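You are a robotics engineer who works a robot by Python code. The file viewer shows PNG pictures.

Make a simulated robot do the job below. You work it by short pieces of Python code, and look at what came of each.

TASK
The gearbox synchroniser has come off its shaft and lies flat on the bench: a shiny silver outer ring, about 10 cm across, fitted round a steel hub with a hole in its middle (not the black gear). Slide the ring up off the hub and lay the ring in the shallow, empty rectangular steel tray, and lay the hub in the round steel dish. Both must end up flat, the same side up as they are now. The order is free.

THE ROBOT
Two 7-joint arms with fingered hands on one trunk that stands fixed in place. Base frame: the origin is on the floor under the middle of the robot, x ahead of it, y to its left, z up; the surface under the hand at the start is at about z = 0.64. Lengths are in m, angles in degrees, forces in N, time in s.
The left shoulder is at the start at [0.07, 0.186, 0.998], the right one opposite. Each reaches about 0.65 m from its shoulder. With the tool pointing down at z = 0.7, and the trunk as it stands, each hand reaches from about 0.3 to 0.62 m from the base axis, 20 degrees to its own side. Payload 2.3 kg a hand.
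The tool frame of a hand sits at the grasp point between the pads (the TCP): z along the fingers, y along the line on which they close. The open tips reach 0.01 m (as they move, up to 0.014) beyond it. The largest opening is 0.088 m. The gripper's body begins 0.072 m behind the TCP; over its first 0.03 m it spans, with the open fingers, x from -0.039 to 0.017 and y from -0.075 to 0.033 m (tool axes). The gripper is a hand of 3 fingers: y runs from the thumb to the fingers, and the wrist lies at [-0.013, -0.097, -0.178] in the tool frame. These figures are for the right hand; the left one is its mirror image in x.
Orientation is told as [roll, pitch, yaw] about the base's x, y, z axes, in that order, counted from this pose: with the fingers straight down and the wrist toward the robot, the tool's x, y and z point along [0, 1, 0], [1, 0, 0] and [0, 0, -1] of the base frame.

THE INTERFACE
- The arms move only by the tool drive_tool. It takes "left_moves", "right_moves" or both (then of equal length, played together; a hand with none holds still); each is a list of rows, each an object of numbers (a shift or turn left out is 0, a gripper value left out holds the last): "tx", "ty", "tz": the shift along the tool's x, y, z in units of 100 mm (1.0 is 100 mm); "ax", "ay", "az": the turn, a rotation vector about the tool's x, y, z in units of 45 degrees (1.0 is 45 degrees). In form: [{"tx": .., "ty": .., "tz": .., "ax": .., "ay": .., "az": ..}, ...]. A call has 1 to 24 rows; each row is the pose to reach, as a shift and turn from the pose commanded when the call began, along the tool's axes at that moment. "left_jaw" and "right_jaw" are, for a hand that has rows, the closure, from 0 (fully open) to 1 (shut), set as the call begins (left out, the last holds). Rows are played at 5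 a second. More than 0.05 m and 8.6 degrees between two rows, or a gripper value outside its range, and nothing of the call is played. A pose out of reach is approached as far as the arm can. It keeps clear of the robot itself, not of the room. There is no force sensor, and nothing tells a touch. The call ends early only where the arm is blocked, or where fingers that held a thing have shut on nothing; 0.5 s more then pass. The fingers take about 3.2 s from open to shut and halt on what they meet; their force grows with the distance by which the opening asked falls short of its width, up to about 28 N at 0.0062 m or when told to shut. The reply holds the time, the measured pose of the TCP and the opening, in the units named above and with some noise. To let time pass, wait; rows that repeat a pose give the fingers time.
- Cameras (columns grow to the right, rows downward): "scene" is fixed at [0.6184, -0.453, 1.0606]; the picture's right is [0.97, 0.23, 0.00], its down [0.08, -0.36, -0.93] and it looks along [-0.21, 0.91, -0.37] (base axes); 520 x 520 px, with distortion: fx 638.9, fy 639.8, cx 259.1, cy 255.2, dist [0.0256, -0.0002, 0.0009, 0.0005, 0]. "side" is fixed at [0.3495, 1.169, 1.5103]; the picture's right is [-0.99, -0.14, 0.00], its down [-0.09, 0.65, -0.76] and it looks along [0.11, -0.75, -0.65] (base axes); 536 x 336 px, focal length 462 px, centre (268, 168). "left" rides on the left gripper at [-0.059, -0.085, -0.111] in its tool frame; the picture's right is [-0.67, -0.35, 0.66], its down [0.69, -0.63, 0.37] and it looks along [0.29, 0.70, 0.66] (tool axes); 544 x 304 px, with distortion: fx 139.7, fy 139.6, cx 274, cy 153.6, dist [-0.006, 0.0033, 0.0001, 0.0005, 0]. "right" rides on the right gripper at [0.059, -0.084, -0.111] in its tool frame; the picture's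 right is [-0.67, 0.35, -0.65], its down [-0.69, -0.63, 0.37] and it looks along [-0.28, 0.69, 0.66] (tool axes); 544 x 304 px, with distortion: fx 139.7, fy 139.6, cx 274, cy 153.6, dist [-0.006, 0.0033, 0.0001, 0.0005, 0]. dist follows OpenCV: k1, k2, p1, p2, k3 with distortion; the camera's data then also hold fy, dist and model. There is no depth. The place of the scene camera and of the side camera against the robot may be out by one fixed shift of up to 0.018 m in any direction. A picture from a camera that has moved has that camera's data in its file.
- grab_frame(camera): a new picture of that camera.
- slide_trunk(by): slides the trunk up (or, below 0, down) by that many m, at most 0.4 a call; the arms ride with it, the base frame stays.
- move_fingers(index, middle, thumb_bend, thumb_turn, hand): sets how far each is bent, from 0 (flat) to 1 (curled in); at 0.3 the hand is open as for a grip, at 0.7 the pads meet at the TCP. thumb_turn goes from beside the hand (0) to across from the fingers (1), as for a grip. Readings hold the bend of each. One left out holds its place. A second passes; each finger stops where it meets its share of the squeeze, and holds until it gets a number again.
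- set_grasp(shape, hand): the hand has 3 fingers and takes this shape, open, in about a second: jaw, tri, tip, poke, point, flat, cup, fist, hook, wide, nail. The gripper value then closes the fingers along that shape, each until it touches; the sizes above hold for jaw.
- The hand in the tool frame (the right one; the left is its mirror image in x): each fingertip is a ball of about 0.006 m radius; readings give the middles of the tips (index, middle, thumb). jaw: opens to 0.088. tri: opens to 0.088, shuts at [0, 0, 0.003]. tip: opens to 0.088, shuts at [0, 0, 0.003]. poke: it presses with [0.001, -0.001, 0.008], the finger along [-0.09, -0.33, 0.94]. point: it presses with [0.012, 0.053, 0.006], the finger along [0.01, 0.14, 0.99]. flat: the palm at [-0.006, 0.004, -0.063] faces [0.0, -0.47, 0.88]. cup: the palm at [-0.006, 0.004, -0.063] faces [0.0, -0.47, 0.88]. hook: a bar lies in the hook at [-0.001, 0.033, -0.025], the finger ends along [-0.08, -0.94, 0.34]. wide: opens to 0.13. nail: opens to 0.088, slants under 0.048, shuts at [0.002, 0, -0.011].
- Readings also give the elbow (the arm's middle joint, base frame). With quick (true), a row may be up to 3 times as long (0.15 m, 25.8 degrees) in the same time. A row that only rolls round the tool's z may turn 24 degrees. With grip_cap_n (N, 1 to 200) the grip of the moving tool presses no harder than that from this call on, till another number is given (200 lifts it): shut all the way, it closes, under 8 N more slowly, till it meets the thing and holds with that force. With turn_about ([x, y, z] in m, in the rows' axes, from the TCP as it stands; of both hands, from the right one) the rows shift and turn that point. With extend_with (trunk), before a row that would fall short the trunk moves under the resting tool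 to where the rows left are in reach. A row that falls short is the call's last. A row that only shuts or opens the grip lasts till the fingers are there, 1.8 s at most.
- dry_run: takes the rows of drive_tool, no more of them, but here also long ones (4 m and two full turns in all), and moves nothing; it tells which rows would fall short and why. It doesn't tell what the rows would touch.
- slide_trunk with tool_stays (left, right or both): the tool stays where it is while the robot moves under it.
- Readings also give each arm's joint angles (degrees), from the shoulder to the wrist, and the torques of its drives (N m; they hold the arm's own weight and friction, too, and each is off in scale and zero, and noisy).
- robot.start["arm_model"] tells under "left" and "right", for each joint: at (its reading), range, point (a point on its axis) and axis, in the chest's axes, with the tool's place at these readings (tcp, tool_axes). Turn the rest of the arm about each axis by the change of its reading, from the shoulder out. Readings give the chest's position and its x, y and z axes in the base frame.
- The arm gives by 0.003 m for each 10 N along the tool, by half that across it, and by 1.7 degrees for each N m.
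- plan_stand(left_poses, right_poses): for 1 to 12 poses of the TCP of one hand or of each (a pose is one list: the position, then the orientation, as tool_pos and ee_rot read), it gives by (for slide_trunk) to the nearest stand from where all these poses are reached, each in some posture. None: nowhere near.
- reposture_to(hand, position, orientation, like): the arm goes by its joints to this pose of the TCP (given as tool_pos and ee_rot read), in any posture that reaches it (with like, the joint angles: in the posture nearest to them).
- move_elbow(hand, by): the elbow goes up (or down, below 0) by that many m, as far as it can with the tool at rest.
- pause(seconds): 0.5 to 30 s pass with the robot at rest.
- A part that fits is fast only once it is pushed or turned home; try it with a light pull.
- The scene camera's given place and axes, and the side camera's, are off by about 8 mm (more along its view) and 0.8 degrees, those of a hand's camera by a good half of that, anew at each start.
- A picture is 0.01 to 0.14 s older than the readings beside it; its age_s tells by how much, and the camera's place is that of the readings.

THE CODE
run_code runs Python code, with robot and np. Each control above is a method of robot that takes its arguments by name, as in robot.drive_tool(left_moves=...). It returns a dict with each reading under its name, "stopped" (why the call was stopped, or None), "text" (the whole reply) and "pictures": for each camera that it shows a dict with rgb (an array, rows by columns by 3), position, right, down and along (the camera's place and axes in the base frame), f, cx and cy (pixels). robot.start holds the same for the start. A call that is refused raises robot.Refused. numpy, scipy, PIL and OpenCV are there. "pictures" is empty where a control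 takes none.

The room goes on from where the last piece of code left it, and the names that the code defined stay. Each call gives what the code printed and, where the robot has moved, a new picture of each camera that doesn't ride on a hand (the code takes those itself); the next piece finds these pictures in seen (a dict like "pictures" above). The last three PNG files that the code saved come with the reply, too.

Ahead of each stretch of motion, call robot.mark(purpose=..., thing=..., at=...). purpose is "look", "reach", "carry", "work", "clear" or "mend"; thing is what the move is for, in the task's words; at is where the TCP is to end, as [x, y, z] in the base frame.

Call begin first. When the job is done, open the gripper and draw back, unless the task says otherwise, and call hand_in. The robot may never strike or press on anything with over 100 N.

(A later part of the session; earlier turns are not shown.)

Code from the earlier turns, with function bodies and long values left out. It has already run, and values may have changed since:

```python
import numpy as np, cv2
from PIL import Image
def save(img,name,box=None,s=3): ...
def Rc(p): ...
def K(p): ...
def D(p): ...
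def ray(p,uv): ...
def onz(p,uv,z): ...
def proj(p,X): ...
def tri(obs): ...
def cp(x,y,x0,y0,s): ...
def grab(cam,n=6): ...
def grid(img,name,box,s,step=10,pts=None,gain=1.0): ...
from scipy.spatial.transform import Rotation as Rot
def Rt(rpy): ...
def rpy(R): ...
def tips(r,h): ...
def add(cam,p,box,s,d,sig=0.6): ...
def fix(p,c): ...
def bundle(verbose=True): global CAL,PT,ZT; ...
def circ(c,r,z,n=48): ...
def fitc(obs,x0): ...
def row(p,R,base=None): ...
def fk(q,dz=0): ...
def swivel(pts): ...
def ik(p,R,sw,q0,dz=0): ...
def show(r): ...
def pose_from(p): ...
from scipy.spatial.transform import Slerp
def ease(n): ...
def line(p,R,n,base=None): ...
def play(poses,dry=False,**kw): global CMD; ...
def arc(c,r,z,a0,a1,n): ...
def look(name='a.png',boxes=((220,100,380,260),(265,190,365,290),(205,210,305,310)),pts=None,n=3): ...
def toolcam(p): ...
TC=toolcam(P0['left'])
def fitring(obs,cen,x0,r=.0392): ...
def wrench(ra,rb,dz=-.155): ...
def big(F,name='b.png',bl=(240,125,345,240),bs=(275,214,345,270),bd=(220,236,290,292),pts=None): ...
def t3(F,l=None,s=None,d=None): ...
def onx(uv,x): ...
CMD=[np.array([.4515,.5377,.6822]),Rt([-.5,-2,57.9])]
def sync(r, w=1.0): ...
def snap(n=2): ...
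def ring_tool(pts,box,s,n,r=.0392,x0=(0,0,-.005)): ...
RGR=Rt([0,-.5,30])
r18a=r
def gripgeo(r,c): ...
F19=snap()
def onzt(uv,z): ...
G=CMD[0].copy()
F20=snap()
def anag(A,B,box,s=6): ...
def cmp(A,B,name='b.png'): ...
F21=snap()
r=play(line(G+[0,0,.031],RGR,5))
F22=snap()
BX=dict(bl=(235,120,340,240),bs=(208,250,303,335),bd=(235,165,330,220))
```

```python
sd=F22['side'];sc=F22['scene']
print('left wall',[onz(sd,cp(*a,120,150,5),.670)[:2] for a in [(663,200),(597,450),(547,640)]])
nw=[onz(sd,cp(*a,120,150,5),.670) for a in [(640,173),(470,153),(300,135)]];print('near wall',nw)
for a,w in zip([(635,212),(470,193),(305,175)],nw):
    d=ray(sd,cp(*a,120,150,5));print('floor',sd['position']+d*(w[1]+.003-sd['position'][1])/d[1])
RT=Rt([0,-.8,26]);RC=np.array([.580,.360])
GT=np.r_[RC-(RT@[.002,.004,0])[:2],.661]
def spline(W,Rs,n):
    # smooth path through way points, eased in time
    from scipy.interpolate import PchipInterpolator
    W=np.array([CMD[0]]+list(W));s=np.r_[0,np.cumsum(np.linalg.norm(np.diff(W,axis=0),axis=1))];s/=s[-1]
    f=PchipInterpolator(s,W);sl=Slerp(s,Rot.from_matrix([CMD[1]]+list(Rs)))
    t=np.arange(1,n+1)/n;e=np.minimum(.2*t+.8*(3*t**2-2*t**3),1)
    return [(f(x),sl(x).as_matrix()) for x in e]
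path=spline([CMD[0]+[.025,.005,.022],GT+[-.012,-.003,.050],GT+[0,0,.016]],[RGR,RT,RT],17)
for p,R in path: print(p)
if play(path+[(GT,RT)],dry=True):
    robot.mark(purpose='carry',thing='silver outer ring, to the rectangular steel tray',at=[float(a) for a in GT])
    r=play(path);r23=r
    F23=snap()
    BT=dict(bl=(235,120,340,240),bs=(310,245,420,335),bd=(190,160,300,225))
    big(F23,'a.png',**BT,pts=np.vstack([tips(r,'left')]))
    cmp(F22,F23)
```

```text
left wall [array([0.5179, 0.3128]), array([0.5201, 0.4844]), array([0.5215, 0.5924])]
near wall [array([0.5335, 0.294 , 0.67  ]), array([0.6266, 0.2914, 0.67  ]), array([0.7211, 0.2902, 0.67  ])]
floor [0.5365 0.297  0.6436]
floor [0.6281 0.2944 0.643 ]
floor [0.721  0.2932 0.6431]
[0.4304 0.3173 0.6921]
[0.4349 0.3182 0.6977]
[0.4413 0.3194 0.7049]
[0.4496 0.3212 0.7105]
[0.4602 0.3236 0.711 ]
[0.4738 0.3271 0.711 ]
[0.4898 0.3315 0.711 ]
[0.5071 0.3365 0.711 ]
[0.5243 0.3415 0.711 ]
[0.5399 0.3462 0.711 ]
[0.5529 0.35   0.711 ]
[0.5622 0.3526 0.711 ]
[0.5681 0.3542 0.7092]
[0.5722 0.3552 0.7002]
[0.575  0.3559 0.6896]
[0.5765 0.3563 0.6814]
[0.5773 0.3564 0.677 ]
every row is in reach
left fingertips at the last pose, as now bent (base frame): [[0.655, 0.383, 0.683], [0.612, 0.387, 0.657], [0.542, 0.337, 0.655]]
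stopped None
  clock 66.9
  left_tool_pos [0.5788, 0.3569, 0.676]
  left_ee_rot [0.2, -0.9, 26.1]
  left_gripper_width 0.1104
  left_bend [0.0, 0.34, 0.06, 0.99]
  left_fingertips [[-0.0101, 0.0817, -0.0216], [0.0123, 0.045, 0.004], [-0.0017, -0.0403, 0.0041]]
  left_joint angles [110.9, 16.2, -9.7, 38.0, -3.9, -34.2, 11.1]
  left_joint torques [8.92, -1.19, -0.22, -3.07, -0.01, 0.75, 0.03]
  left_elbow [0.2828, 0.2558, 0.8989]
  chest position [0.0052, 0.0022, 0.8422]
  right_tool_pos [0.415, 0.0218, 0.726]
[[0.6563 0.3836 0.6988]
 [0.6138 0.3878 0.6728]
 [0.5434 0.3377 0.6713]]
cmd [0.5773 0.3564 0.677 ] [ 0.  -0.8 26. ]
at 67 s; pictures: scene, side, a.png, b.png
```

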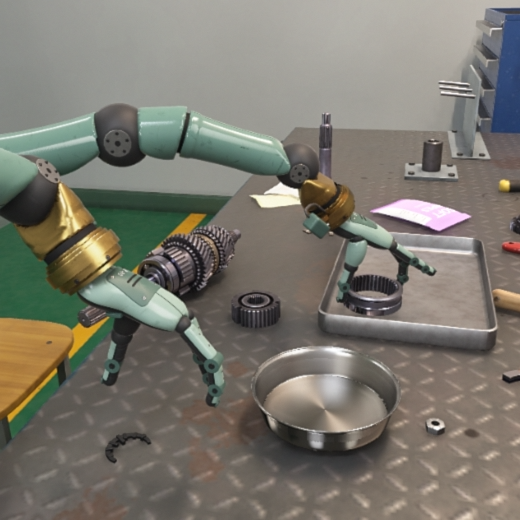

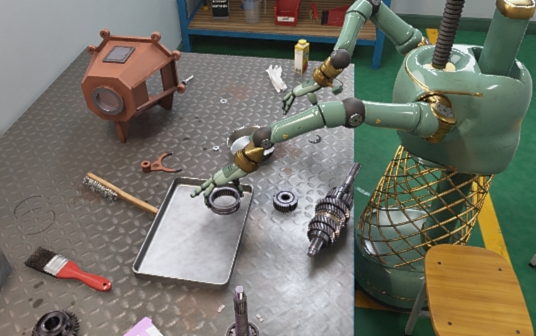

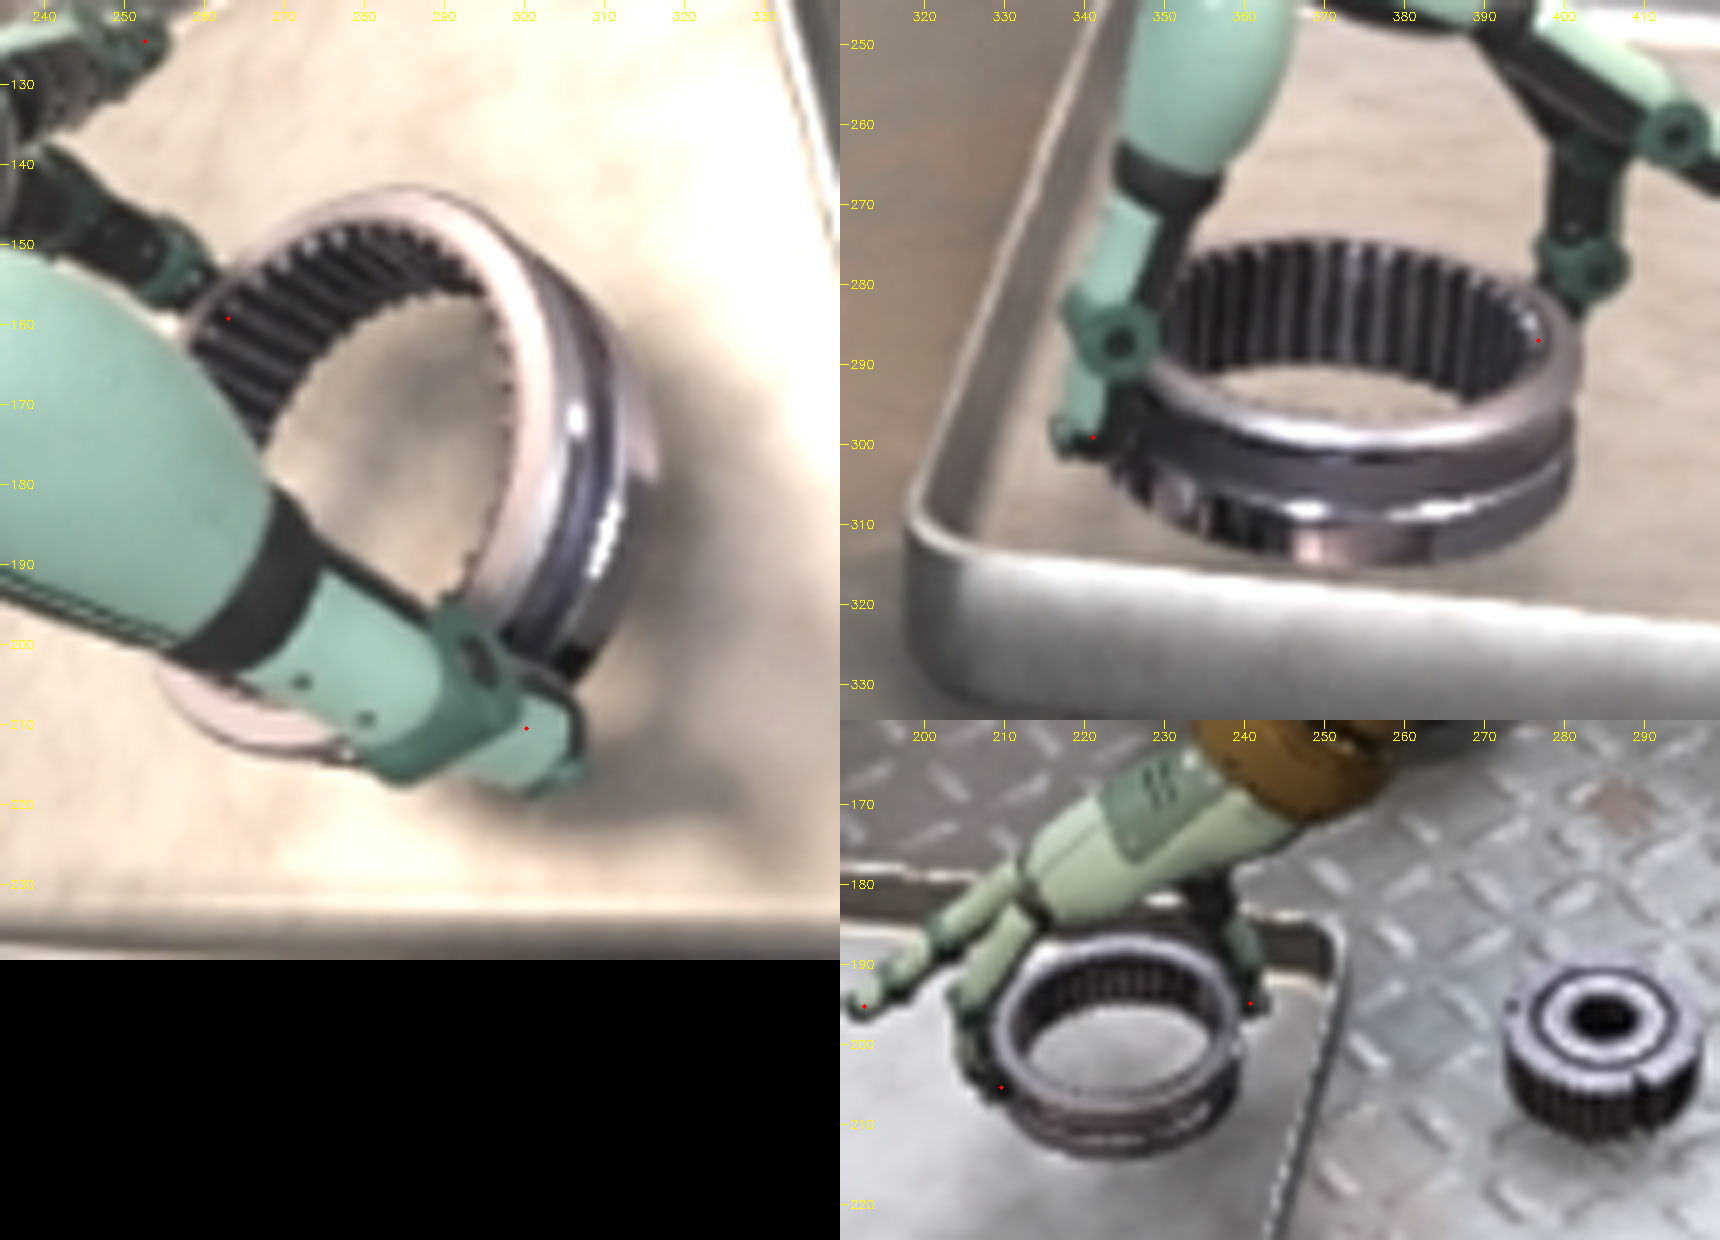

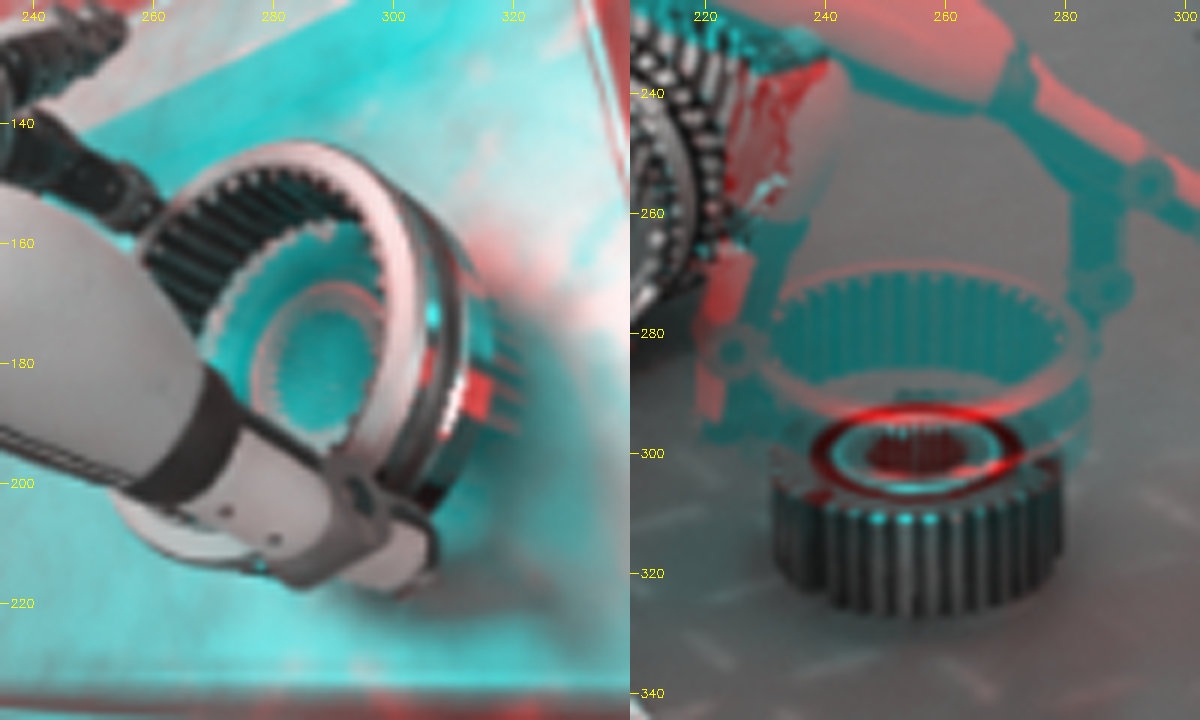

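```python
GT[2]=.6603
r=play(line(GT,RT,4));r24=r
f=wrench(r23,r24);print('force change',f)
F24=snap()
if f[2]>1.2:
    robot.mark(purpose='clear',thing='silver outer ring',at=[float(a) for a in GT+[0,0,.04]])
    r=robot.move_fingers(middle=.25,thumb_bend=.32,hand='left');show(r)
r25=r;F25=snap()
big(F25,'a.png',**BT,pts=np.vstack([tips(r,'left')]))
Image.fromarray(np.hstack([grid(F25['scene']['rgb'],None,(220,275,290,335),12,10,gain=1.3),grid(F25['side']['rgb'],None,(260,170,310,230),12,10)])).save('b.png')
```

```text
stopped None
  clock 67.9
  left_tool_pos [0.5802, 0.3566, 0.6625]
  left_ee_rot [0.2, -1.3, 26.1]
  left_gripper_width 0.1104
  left_bend [0.0, 0.34, 0.06, 0.99]
  left_fingertips [[-0.0101, 0.0817, -0.0216], [0.0123, 0.045, 0.004], [-0.0017, -0.0403, 0.0041]]
  left_joint angles [108.6, 16.2, -9.4, 37.7, -3.7, -32.1, 11.5]
  left_joint torques [6.6, -0.47, 0.3, -2.3, 0.14, 0.23, 0.02]
  left_elbow [0.2809, 0.2544, 0.8904]
  chest position [0.005, 0.0021, 0.8424]
  right_tool_pos [0.4151, 0.0231, 0.7274]
[[0.6576 0.3832 0.6859]
 [0.6153 0.3875 0.6596]
 [0.5448 0.3374 0.6575]]
cmd [0.5773 0.3564 0.6603] [ 0.  -0.8 26. ]
force change [-1.6254 -0.6976  4.9539]
stopped None
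  clock 69.1
  left_tool_pos [0.5789, 0.3571, 0.6599]
  left_ee_rot [0.2, -1.0, 26.1]
  left_gripper_width 0.1244
  left_bend [0.0, 0.25, 0.25, 1.0]
  left_fingertips [[-0.0101, 0.0817, -0.0216], [0.0082, 0.0573, 0.0025], [0.0034, -0.0555, -0.0017]]
  left_joint angles [108.6, 16.3, -9.4, 38.1, -3.6, -31.9, 11.4]
  left_joint torques [6.87, -0.82, -0.11, -2.45, 0.0, 0.35, 0.02]
  left_elbow [0.2809, 0.2544, 0.8904]
  chest position [0.0053, 0.0022, 0.8423]
  right_tool_pos [0.4156, 0.0234, 0.7269]
[[0.6564 0.3837 0.6829]
 [0.6268 0.3897 0.6584]
 [0.5275 0.3357 0.6606]]
at 69 s; pictures: scene, side, a.png, b.png
```

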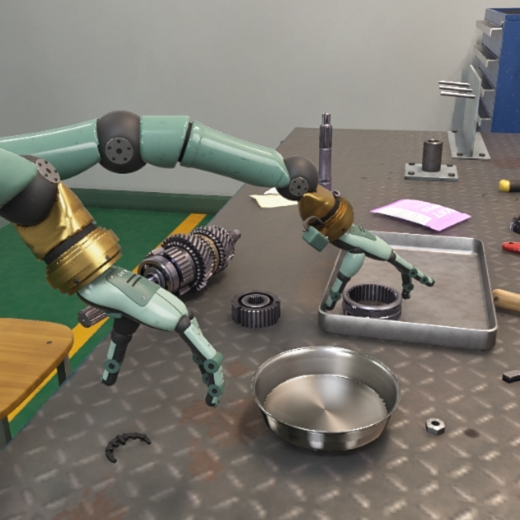

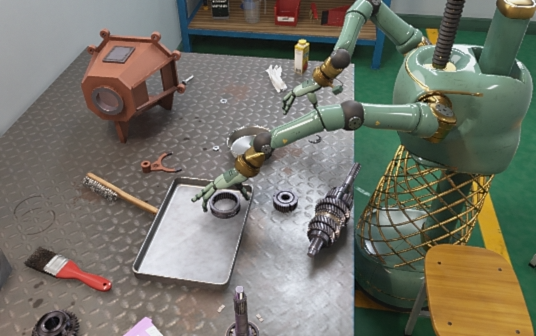

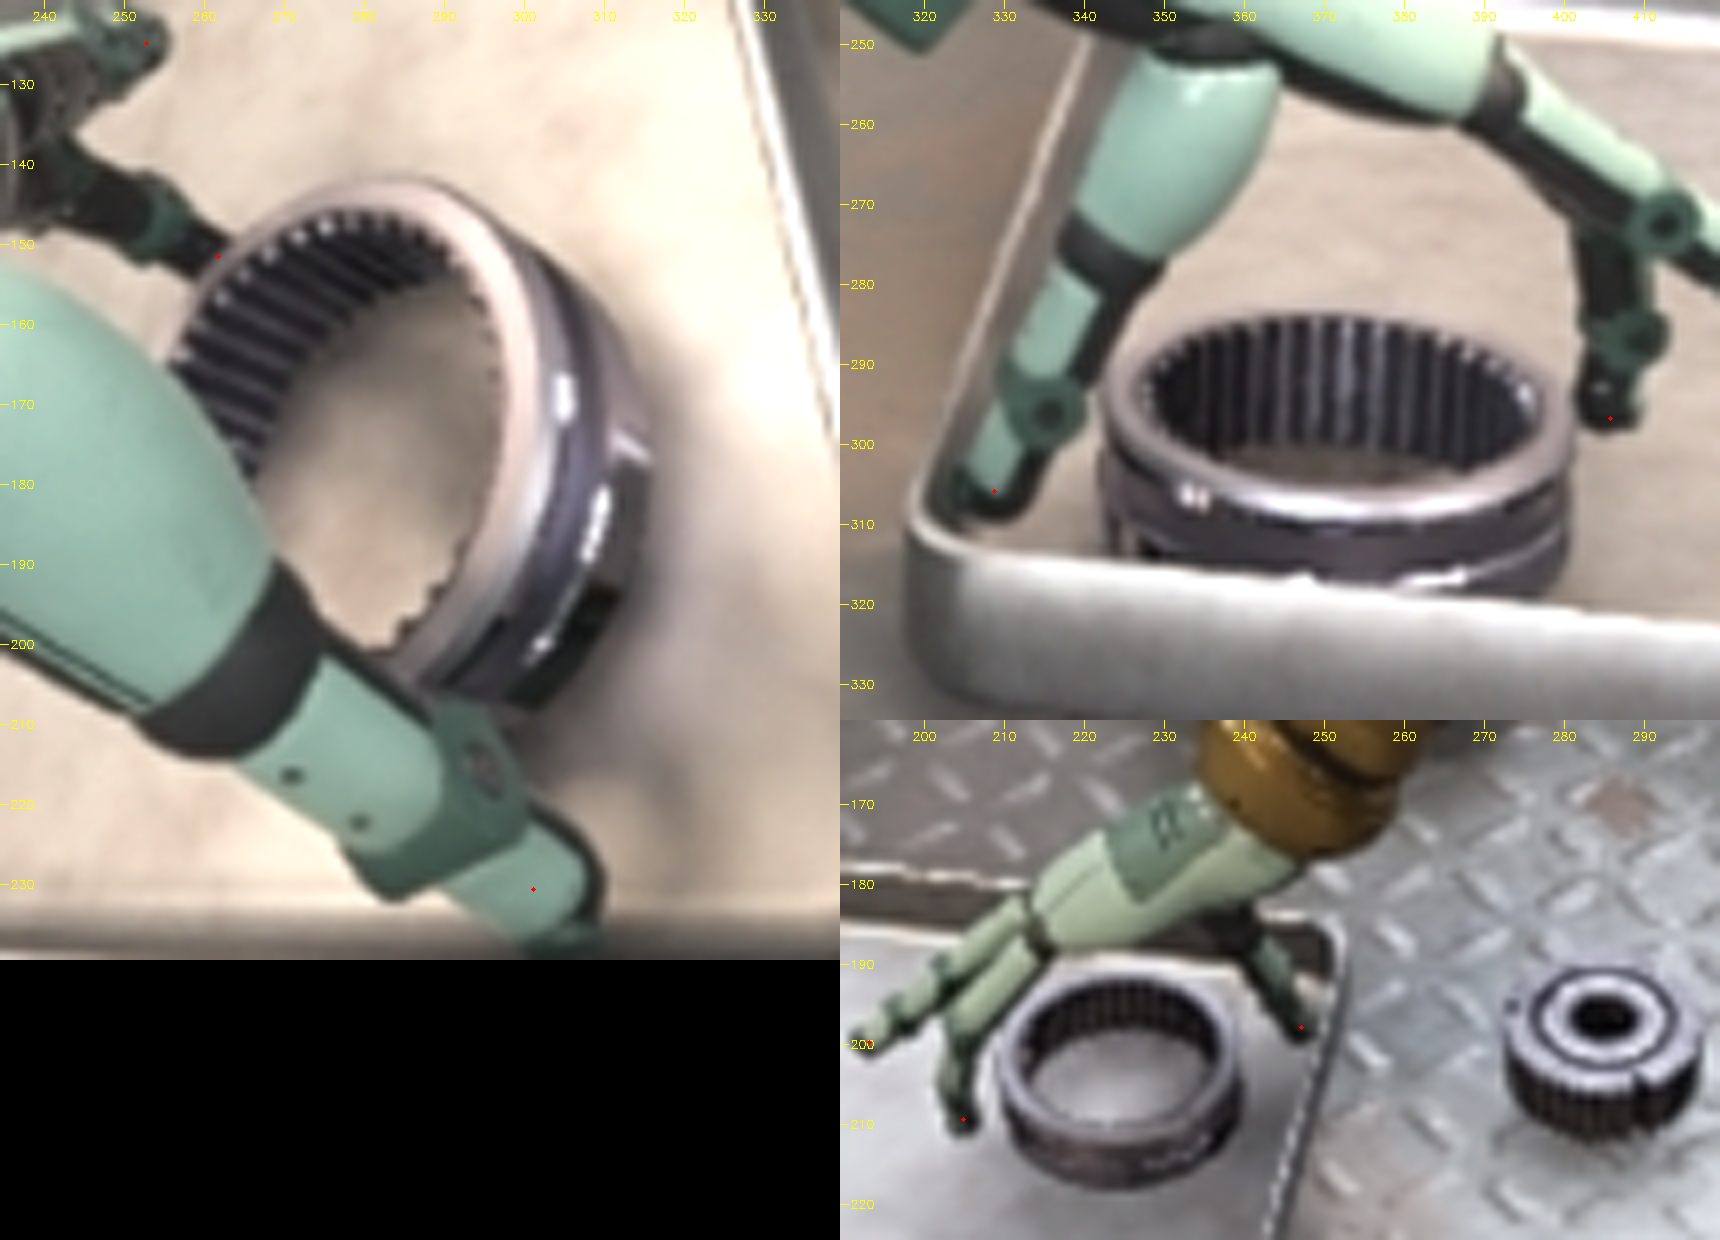

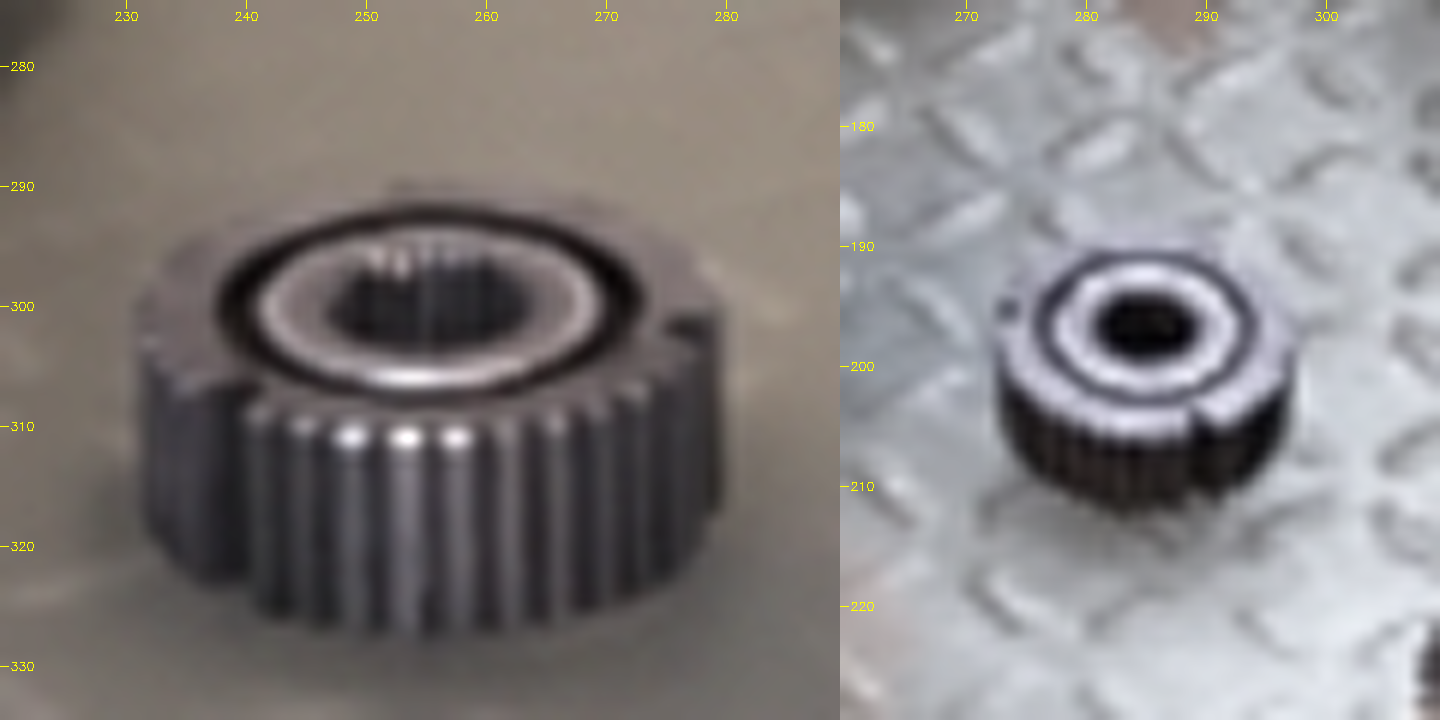

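```python
h,e=tri([(F25['scene'],cp(428,302,220,275,12)),(F25['side'],cp(1145-840,325,260,170,12))]);print(h,e)
HB=h[:2]-[0,.0007];RH=Rt([0,-1.2,26]);CH_=np.array([.0045,.004,.004])
GH=np.r_[HB-(RH@CH_)[:2],.659];print(GH)
sync(r25,.5)
path=spline([CMD[0]+[.002,.001,.026],CMD[0]+[-.02,-.005,.042],GH+[.015,.004,.042],GH+[0,0,.018]],[RT,RT,RH,RH],13)
for p,R in path: print(p)
RB=[np.array(r25['right_tool_pos']),Rt([0,0,0])]
rr=[row(p,R,RB) for p,R in line(RB[0]+[-.01,-.09,.02],RB[1],13,base=RB)]
t=robot.dry_run(left_moves=[row(p,R) for p,R in path],right_moves=rr)['text'];print(t)
if t.startswith('every'):
    robot.mark(purpose='reach',thing='steel hub',at=[float(a) for a in GH])
    r=play(path,right_moves=rr,grip_cap_n=23);r26=r
    F26=snap()
    BX=dict(bl=(235,120,340,240),bs=(205,260,305,335),bd=(235,165,335,220))
    big(F26,'a.png',**BX,pts=np.vstack([tips(r,'left'),circ(HB,.033,.665,24),circ(HB,.011,.666,16)]))
```

```text
[0.4299 0.3228 0.6662] [np.float64(0.0002400990404960572), np.float64(0.00024009904049602406)]
[0.4282 0.3162 0.659 ]
[0.5792 0.3573 0.6669]
[0.58   0.3577 0.678 ]
[0.5788 0.3574 0.6899]
[0.5629 0.3531 0.7012]
[0.5446 0.3481 0.7021]
[0.5229 0.3421 0.702 ]
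[0.4995 0.3357 0.7019]
[0.4772 0.3295 0.7017]
[0.4585 0.3244 0.7014]
[0.4448 0.3207 0.7011]
[0.4361 0.3183 0.6946]
[0.4308 0.3169 0.6833]
[0.4282 0.3162 0.677 ]
every row is in reach
left fingertips at the last pose, as now bent (base frame): [[0.505, 0.343, 0.7], [0.474, 0.349, 0.675], [0.376, 0.295, 0.676]]
right fingertips at the last pose, as now bent (base frame): [[0.454, -0.064, 0.745], [0.455, -0.078, 0.744], [0.355, -0.069, 0.746]]
stopped None
  clock 72.6
  left_tool_pos [0.4266, 0.3149, 0.6764]
  left_ee_rot [0.1, -1.3, 25.6]
  left_gripper_width 0.1229
  left_bend [0.0, 0.25, 0.21, 1.0]
  left_fingertips [[-0.0097, 0.0811, -0.0198], [0.0082, 0.0573, 0.0025], [0.0034, -0.0555, -0.0017]]
  left_joint angles [147.3, 7.3, -20.1, 115.4, -6.3, 6.9, 13.0]
  left_joint torques [4.84, -1.13, -0.26, -1.59, 0.03, 0.37, 0.02]
  left_elbow [0.208, 0.2229, 1.02]
  chest position [0.0033, 0.0006, 0.843]
  right_tool_pos [0.4051, -0.0684, 0.7458]
[[0.5035 0.341  0.698 ]
 [0.4748 0.3471 0.6752]
 [0.3751 0.294  0.6768]]
cmd [0.4282 0.3162 0.677 ] [-0.  -1.2 26. ]
at 73 s; pictures: scene, side, a.png
```

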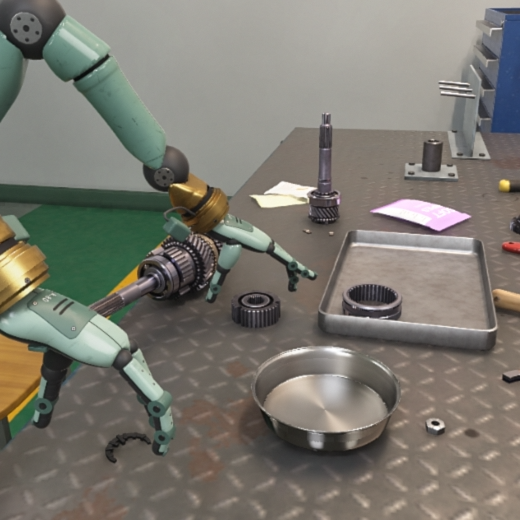

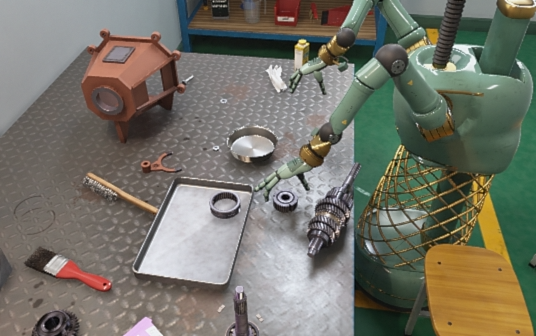

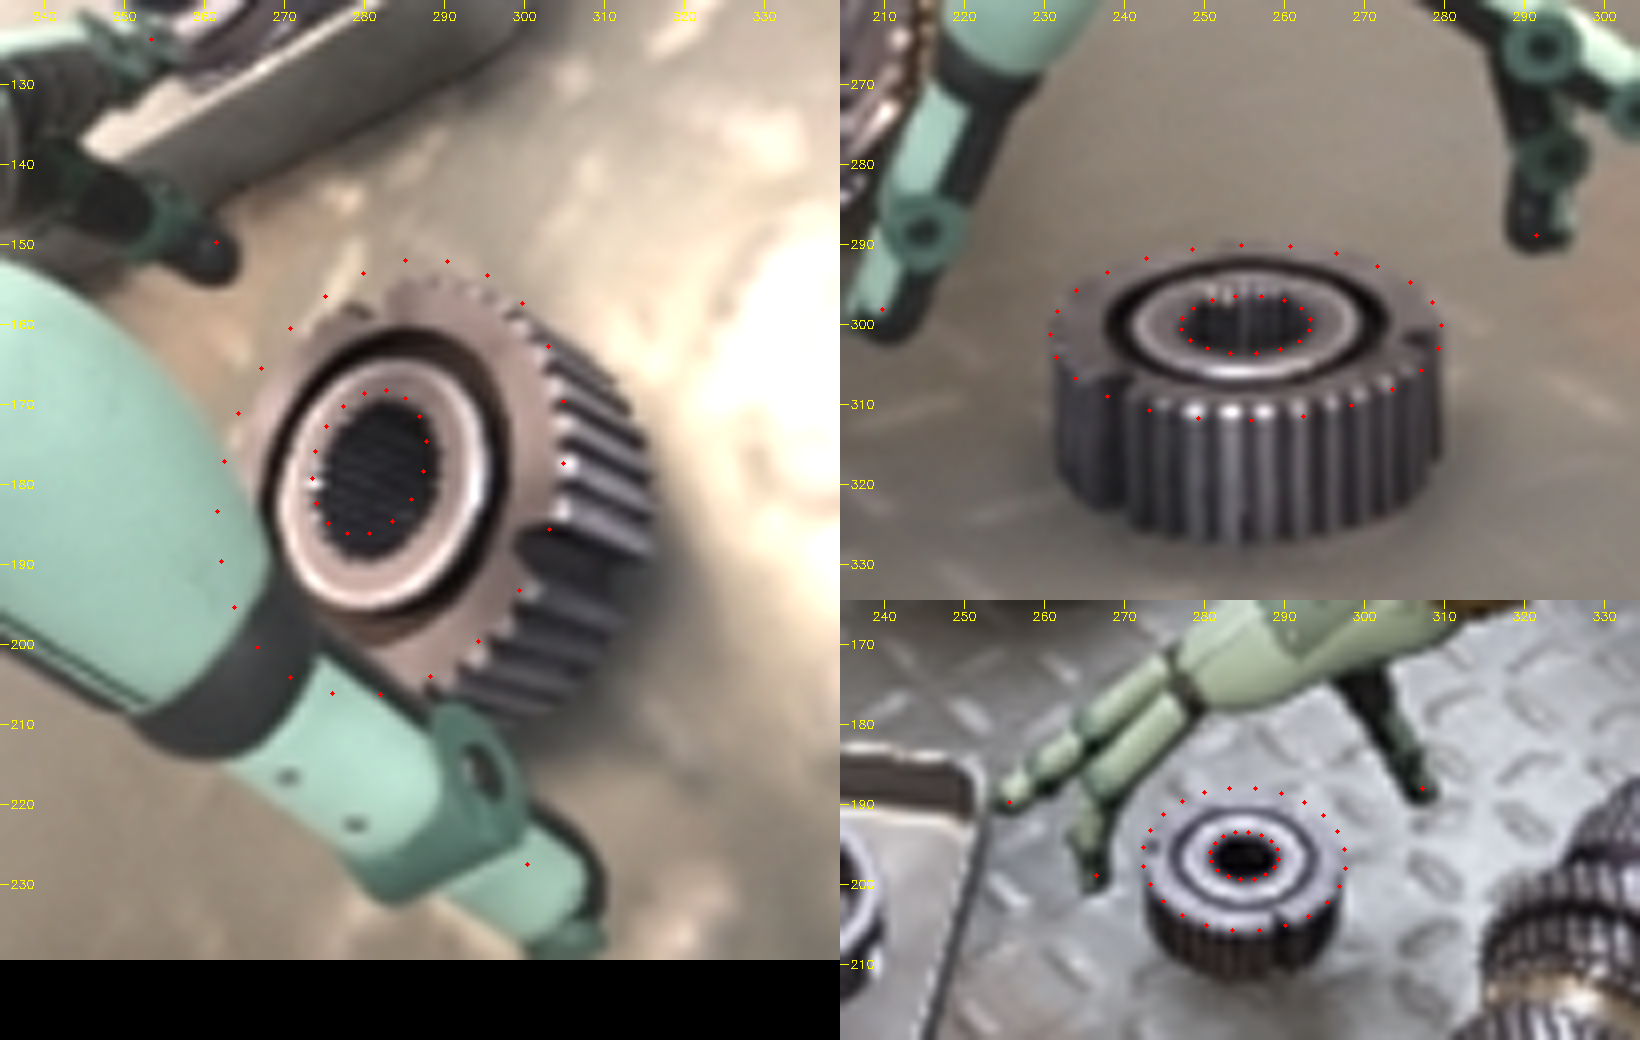

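```python
ct=onzt(cp(377,478,235,120,8),.012);c2=RH.T@(np.r_[HB,.666]-r26['left_tool_pos']);print(ct,c2)
c=.65*ct+.35*c2
d=RH@np.r_[c[:2]-CH_[:2],0];print(d)
GH=CMD[0]+[d[0],d[1],-.018]
r=play(line(GH,RH,4));r27a=r
if r['stopped'] is None:
    r=robot.move_fingers(middle=.7,thumb_bend=.72,hand='left');show(r)
r27=r;F27=snap()
big(F27,'a.png',**BX,pts=np.vstack([tips(r,'left'),circ(HB,.033,.665,24)]))
gripgeo(r,HB);print('force',wrench(r27a,r))
```

```text
[0.0048 0.005  0.012 ] [0.005  0.0059 0.0105]
[0.001  0.0009 0.    ]
stopped None
  clock 73.7
  left_tool_pos [0.4277, 0.3171, 0.6591]
  left_ee_rot [0.0, -1.2, 25.7]
  left_gripper_width 0.1233
  left_bend [0.0, 0.25, 0.21, 1.0]
  left_fingertips [[-0.0097, 0.0818, -0.0209], [0.0082, 0.0573, 0.0025], [0.0034, -0.0555, -0.0017]]
  left_joint angles [143.5, 8.2, -19.8, 115.0, -6.0, 10.3, 13.1]
  left_joint torques [5.0, -1.01, -0.32, -1.36, 0.04, 0.41, 0.02]
  left_elbow [0.2188, 0.2249, 1.0108]
  chest position [0.0034, 0.0007, 0.843]
  right_tool_pos [0.4043, -0.069, 0.7463]
[[0.5052 0.3436 0.6817]
 [0.4758 0.3494 0.6578]
 [0.3762 0.2961 0.6596]]
cmd [0.4292 0.3171 0.659 ] [-0.  -1.2 26. ]
stopped None
  clock 75.0
  left_tool_pos [0.4278, 0.3161, 0.6595]
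  left_ee_rot [0.2, -1.5, 25.6]
  left_gripper_width 0.096
  left_bend [0.0, 0.32, 0.33, 1.0]
  left_fingertips [[-0.01, 0.082, -0.0213], [0.0135, 0.0468, 0.0052], [0.002, -0.0253, 0.0055]]
  left_joint angles [143.6, 8.1, -19.7, 114.9, -6.0, 10.2, 13.1]
  left_joint torques [4.41, -1.4, -0.7, -1.79, 0.08, 0.58, -0.01]
  left_elbow [0.2188, 0.2249, 1.0108]
  chest position [0.0031, 0.0002, 0.843]
  right_tool_pos [0.4037, -0.0679, 0.7462]
[[0.5056 0.3422 0.6829]
 [0.4643 0.3486 0.6556]
 [0.4042 0.3071 0.6533]]
radial [0.0783 0.0434 0.0297] span 0.07297800195315556 offset -0.0022275211324712775
force [-2.262  -1.6476  2.3203]
at 75 s; pictures: scene, side, a.png
```

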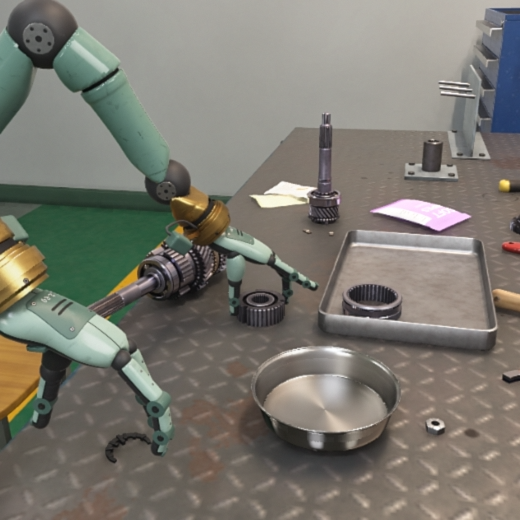

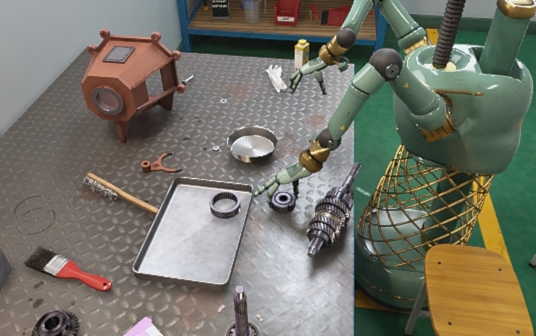

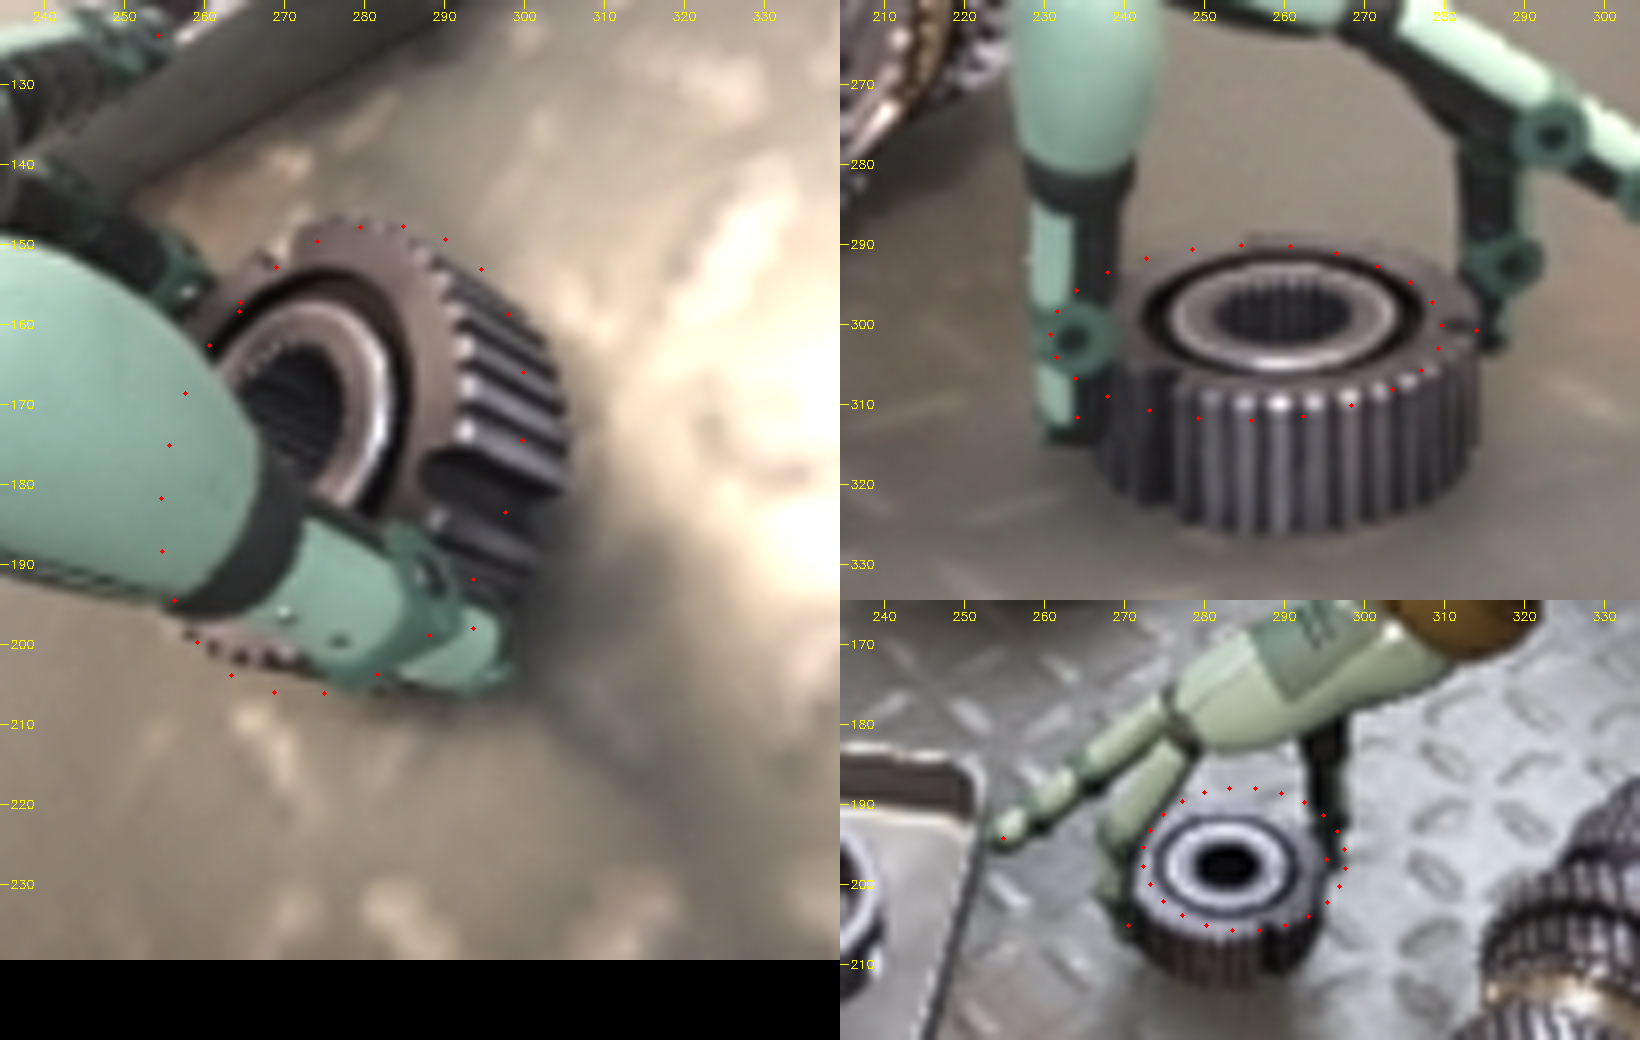

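```python
DC=np.array([.552,.1195]);RDs=Rt([0,-1.5,4])
GD=np.r_[DC-(RDs@[.005,.011,0])[:2],GH[2]+.011]
robot.mark(purpose='carry',thing='steel hub, to the round steel dish',at=[float(a) for a in GD])
r=play(line(GH+[0,0,.011],RH,4));r28=r
print('force',wrench(r27a,r))
F28=snap()
big(F28,'a.png',**BX,pts=np.vstack([tips(r,'left')]))
cmp(F27,F28)
```

```text
stopped None
  clock 76.1
  left_tool_pos [0.4283, 0.3174, 0.6685]
  left_ee_rot [0.1, -1.1, 25.7]
  left_gripper_width 0.0952
  left_bend [0.0, 0.3, 0.09, 1.0]
  left_fingertips [[-0.0099, 0.083, -0.0224], [0.0129, 0.049, 0.0045], [0.0059, -0.0231, 0.0046]]
  left_joint angles [145.6, 7.9, -19.9, 115.0, -6.2, 8.3, 12.9]
  left_joint torques [6.4, -2.25, -0.25, -2.31, 0.06, 0.78, 0.04]
  left_elbow [0.2161, 0.2244, 1.0161]
  chest position [0.0039, 0.001, 0.8428]
  right_tool_pos [0.4035, -0.0689, 0.7477]
[[0.507  0.3442 0.6925]
 [0.4669 0.3503 0.665 ]
 [0.405  0.3127 0.6635]]
cmd [0.4292 0.3171 0.67  ] [-0.  -1.2 26. ]
force [ 0.1555  0.7877 -4.6482]
at 76 s; pictures: scene, side, a.png, b.png
```

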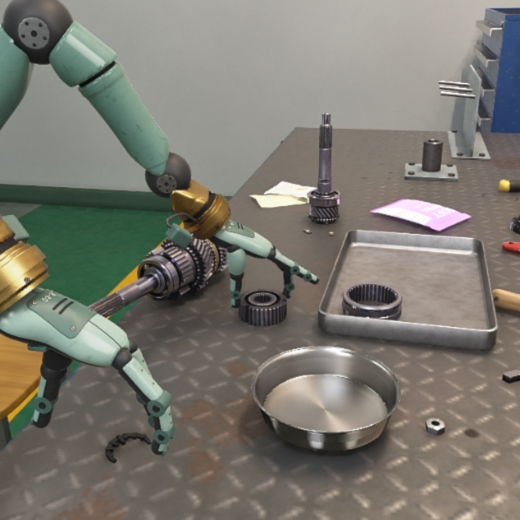

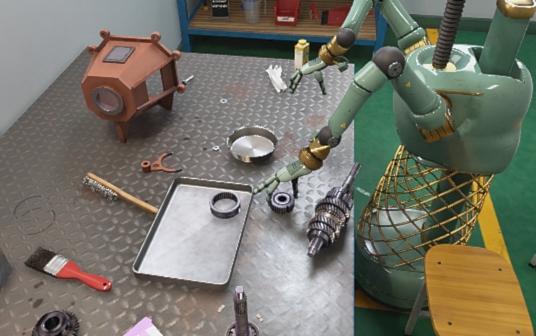

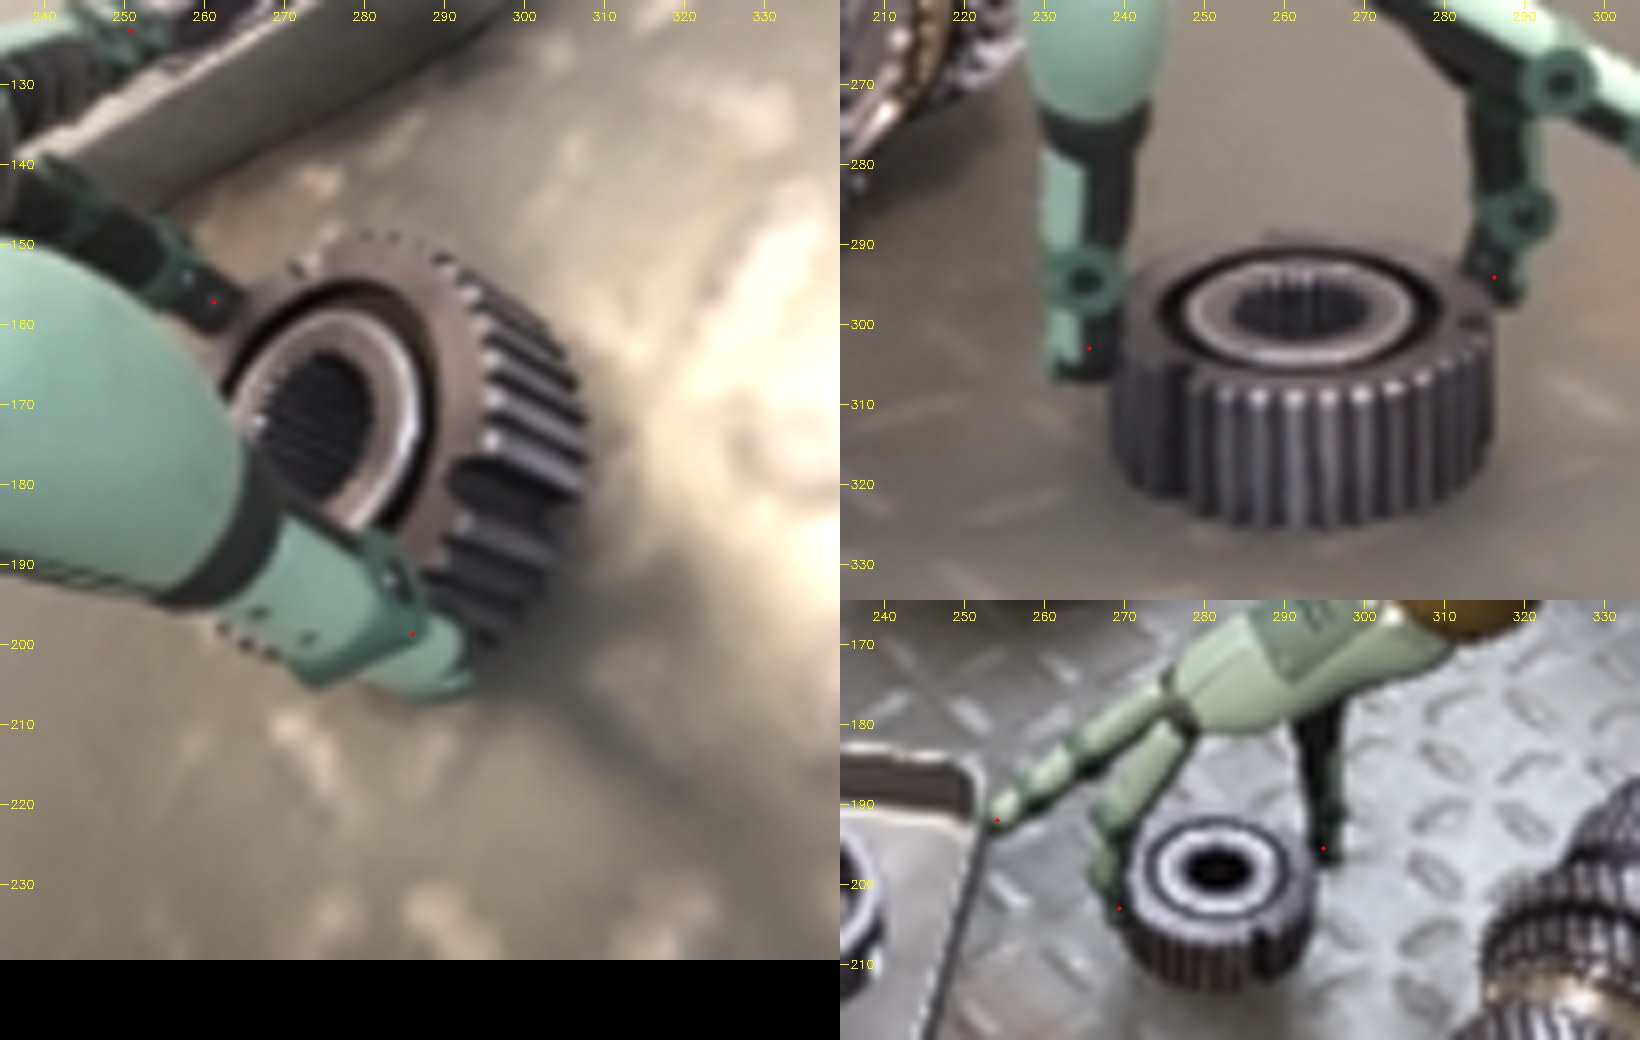

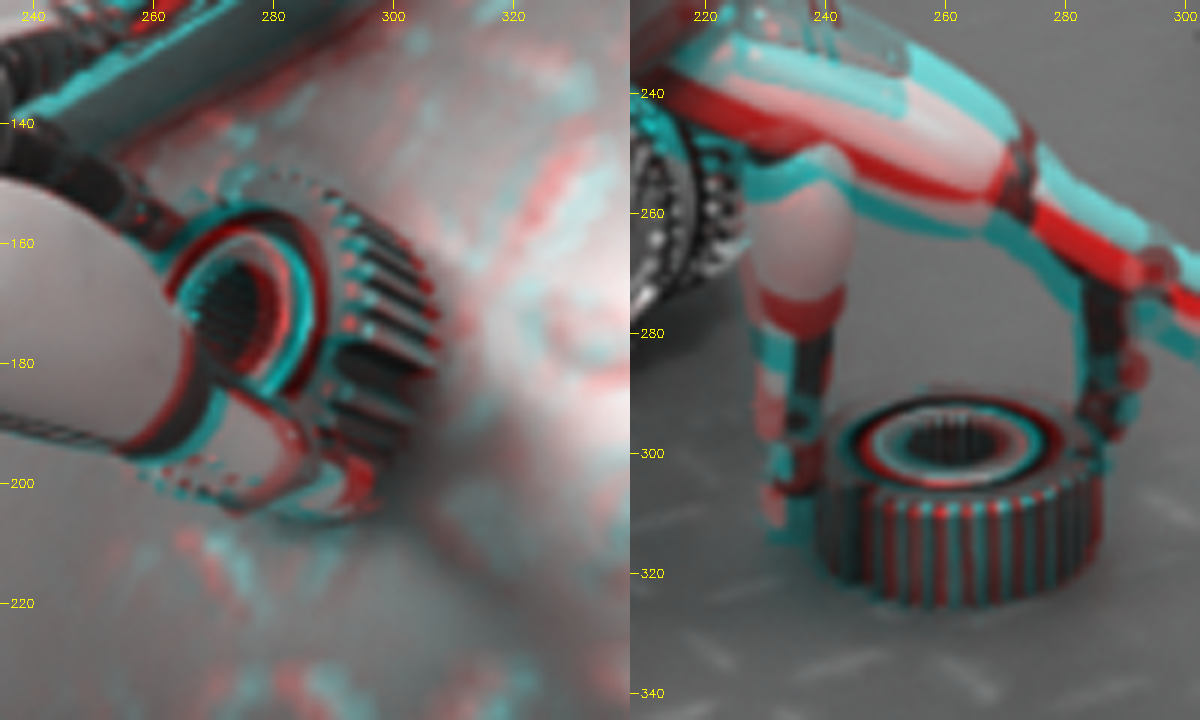

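```python
h,e=tri([(F28['scene'],cp(1301-840,311,205,260,8)),(F28['side'],cp(1219-840,871-600,235,165,8))]);print(h,e)
HB=h[:2]-[0,.0005];RH=Rt([0,0,50]);CH_=np.array([0,-.0235,0])
GH=np.r_[HB-(RH@CH_)[:2],.658];print(GH)
robot.mark(purpose='mend',thing='steel hub, gripped anew across its wall',at=[float(a) for a in GH])
r=robot.move_fingers(middle=.24,thumb_bend=.45,hand='left');show(r)
CMD[0]=np.array([.428,.317,.670])
path=[(CMD[0]+[0,0,.010],CMD[1])]
path+=line(GH+[0,0,.025],RH,7,base=(CMD[0]+[0,0,.014],CMD[1]))
if play(path+[(GH,RH)],dry=True):
    r=play(path,left_jaw=.76,grip_cap_n=200)
r29=r;F29=snap()
BH=dict(bl=(245,135,350,255),bs=(215,255,315,335),bd=(235,165,335,220))
big(F29,'a.png',**BH,pts=np.vstack([tips(r,'left'),circ(HB,.033,.665,24),circ(HB,.011,.666,16)]))
```

```text
[0.4374 0.3299 0.6654] [np.float64(0.0002498787851508809), np.float64(0.0002498787851508746)]
[0.4525 0.3474 0.658 ]
stopped None
  clock 77.2
  left_tool_pos [0.4262, 0.3166, 0.6687]
  left_ee_rot [0.2, -1.3, 25.6]
  left_gripper_width 0.1101
  left_bend [0.0, 0.24, 0.33, 1.0]
  left_fingertips [[-0.0099, 0.0811, -0.0208], [0.0099, 0.0599, 0.0024], [0.0069, -0.0403, 0.0034]]
  left_joint angles [145.6, 7.9, -19.9, 114.9, -6.2, 8.2, 12.9]
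  left_joint torques [4.81, -1.52, -0.23, -1.57, 0.05, 0.39, 0.01]
  left_elbow [0.216, 0.2232, 1.0158]
  chest position [0.0041, 0.0003, 0.8428]
  right_tool_pos [0.4033, -0.0693, 0.7476]
[[0.5032 0.3424 0.6913]
 [0.476  0.3514 0.6677]
 [0.3869 0.3055 0.6644]]
every row is in reach
left fingertips at the last pose, as now bent (base frame): [[0.512, 0.403, 0.678], [0.483, 0.399, 0.655], [0.421, 0.321, 0.654]]
stopped None
  clock 79.9
  left_tool_pos [0.453, 0.3482, 0.6816]
  left_ee_rot [0.0, -0.1, 49.7]
  left_gripper_width 0.03
  left_bend [0.56, 0.56, 0.56, 1.0]
  left_fingertips [[-0.0043, 0.0215, 0.0037], [0.0089, 0.0212, 0.0044], [-0.0003, -0.0222, 0.0018]]
  left_joint angles [135.6, -4.9, -29.2, 99.0, 9.3, -10.6, 28.9]
  left_joint torques [5.62, -0.36, -1.28, -1.78, -0.02, 0.37, 0.0]
  left_elbow [0.2453, 0.1798, 0.9908]
  chest position [0.0044, 0.0002, 0.8428]
  right_tool_pos [0.4034, -0.0693, 0.7476]
[[0.4702 0.3618 0.6779]
 [0.4599 0.3701 0.6772]
 [0.4389 0.3311 0.6798]]
cmd [0.4525 0.3474 0.683 ] [ 0.  0. 50.]
at 80 s; pictures: scene, side, a.png
```

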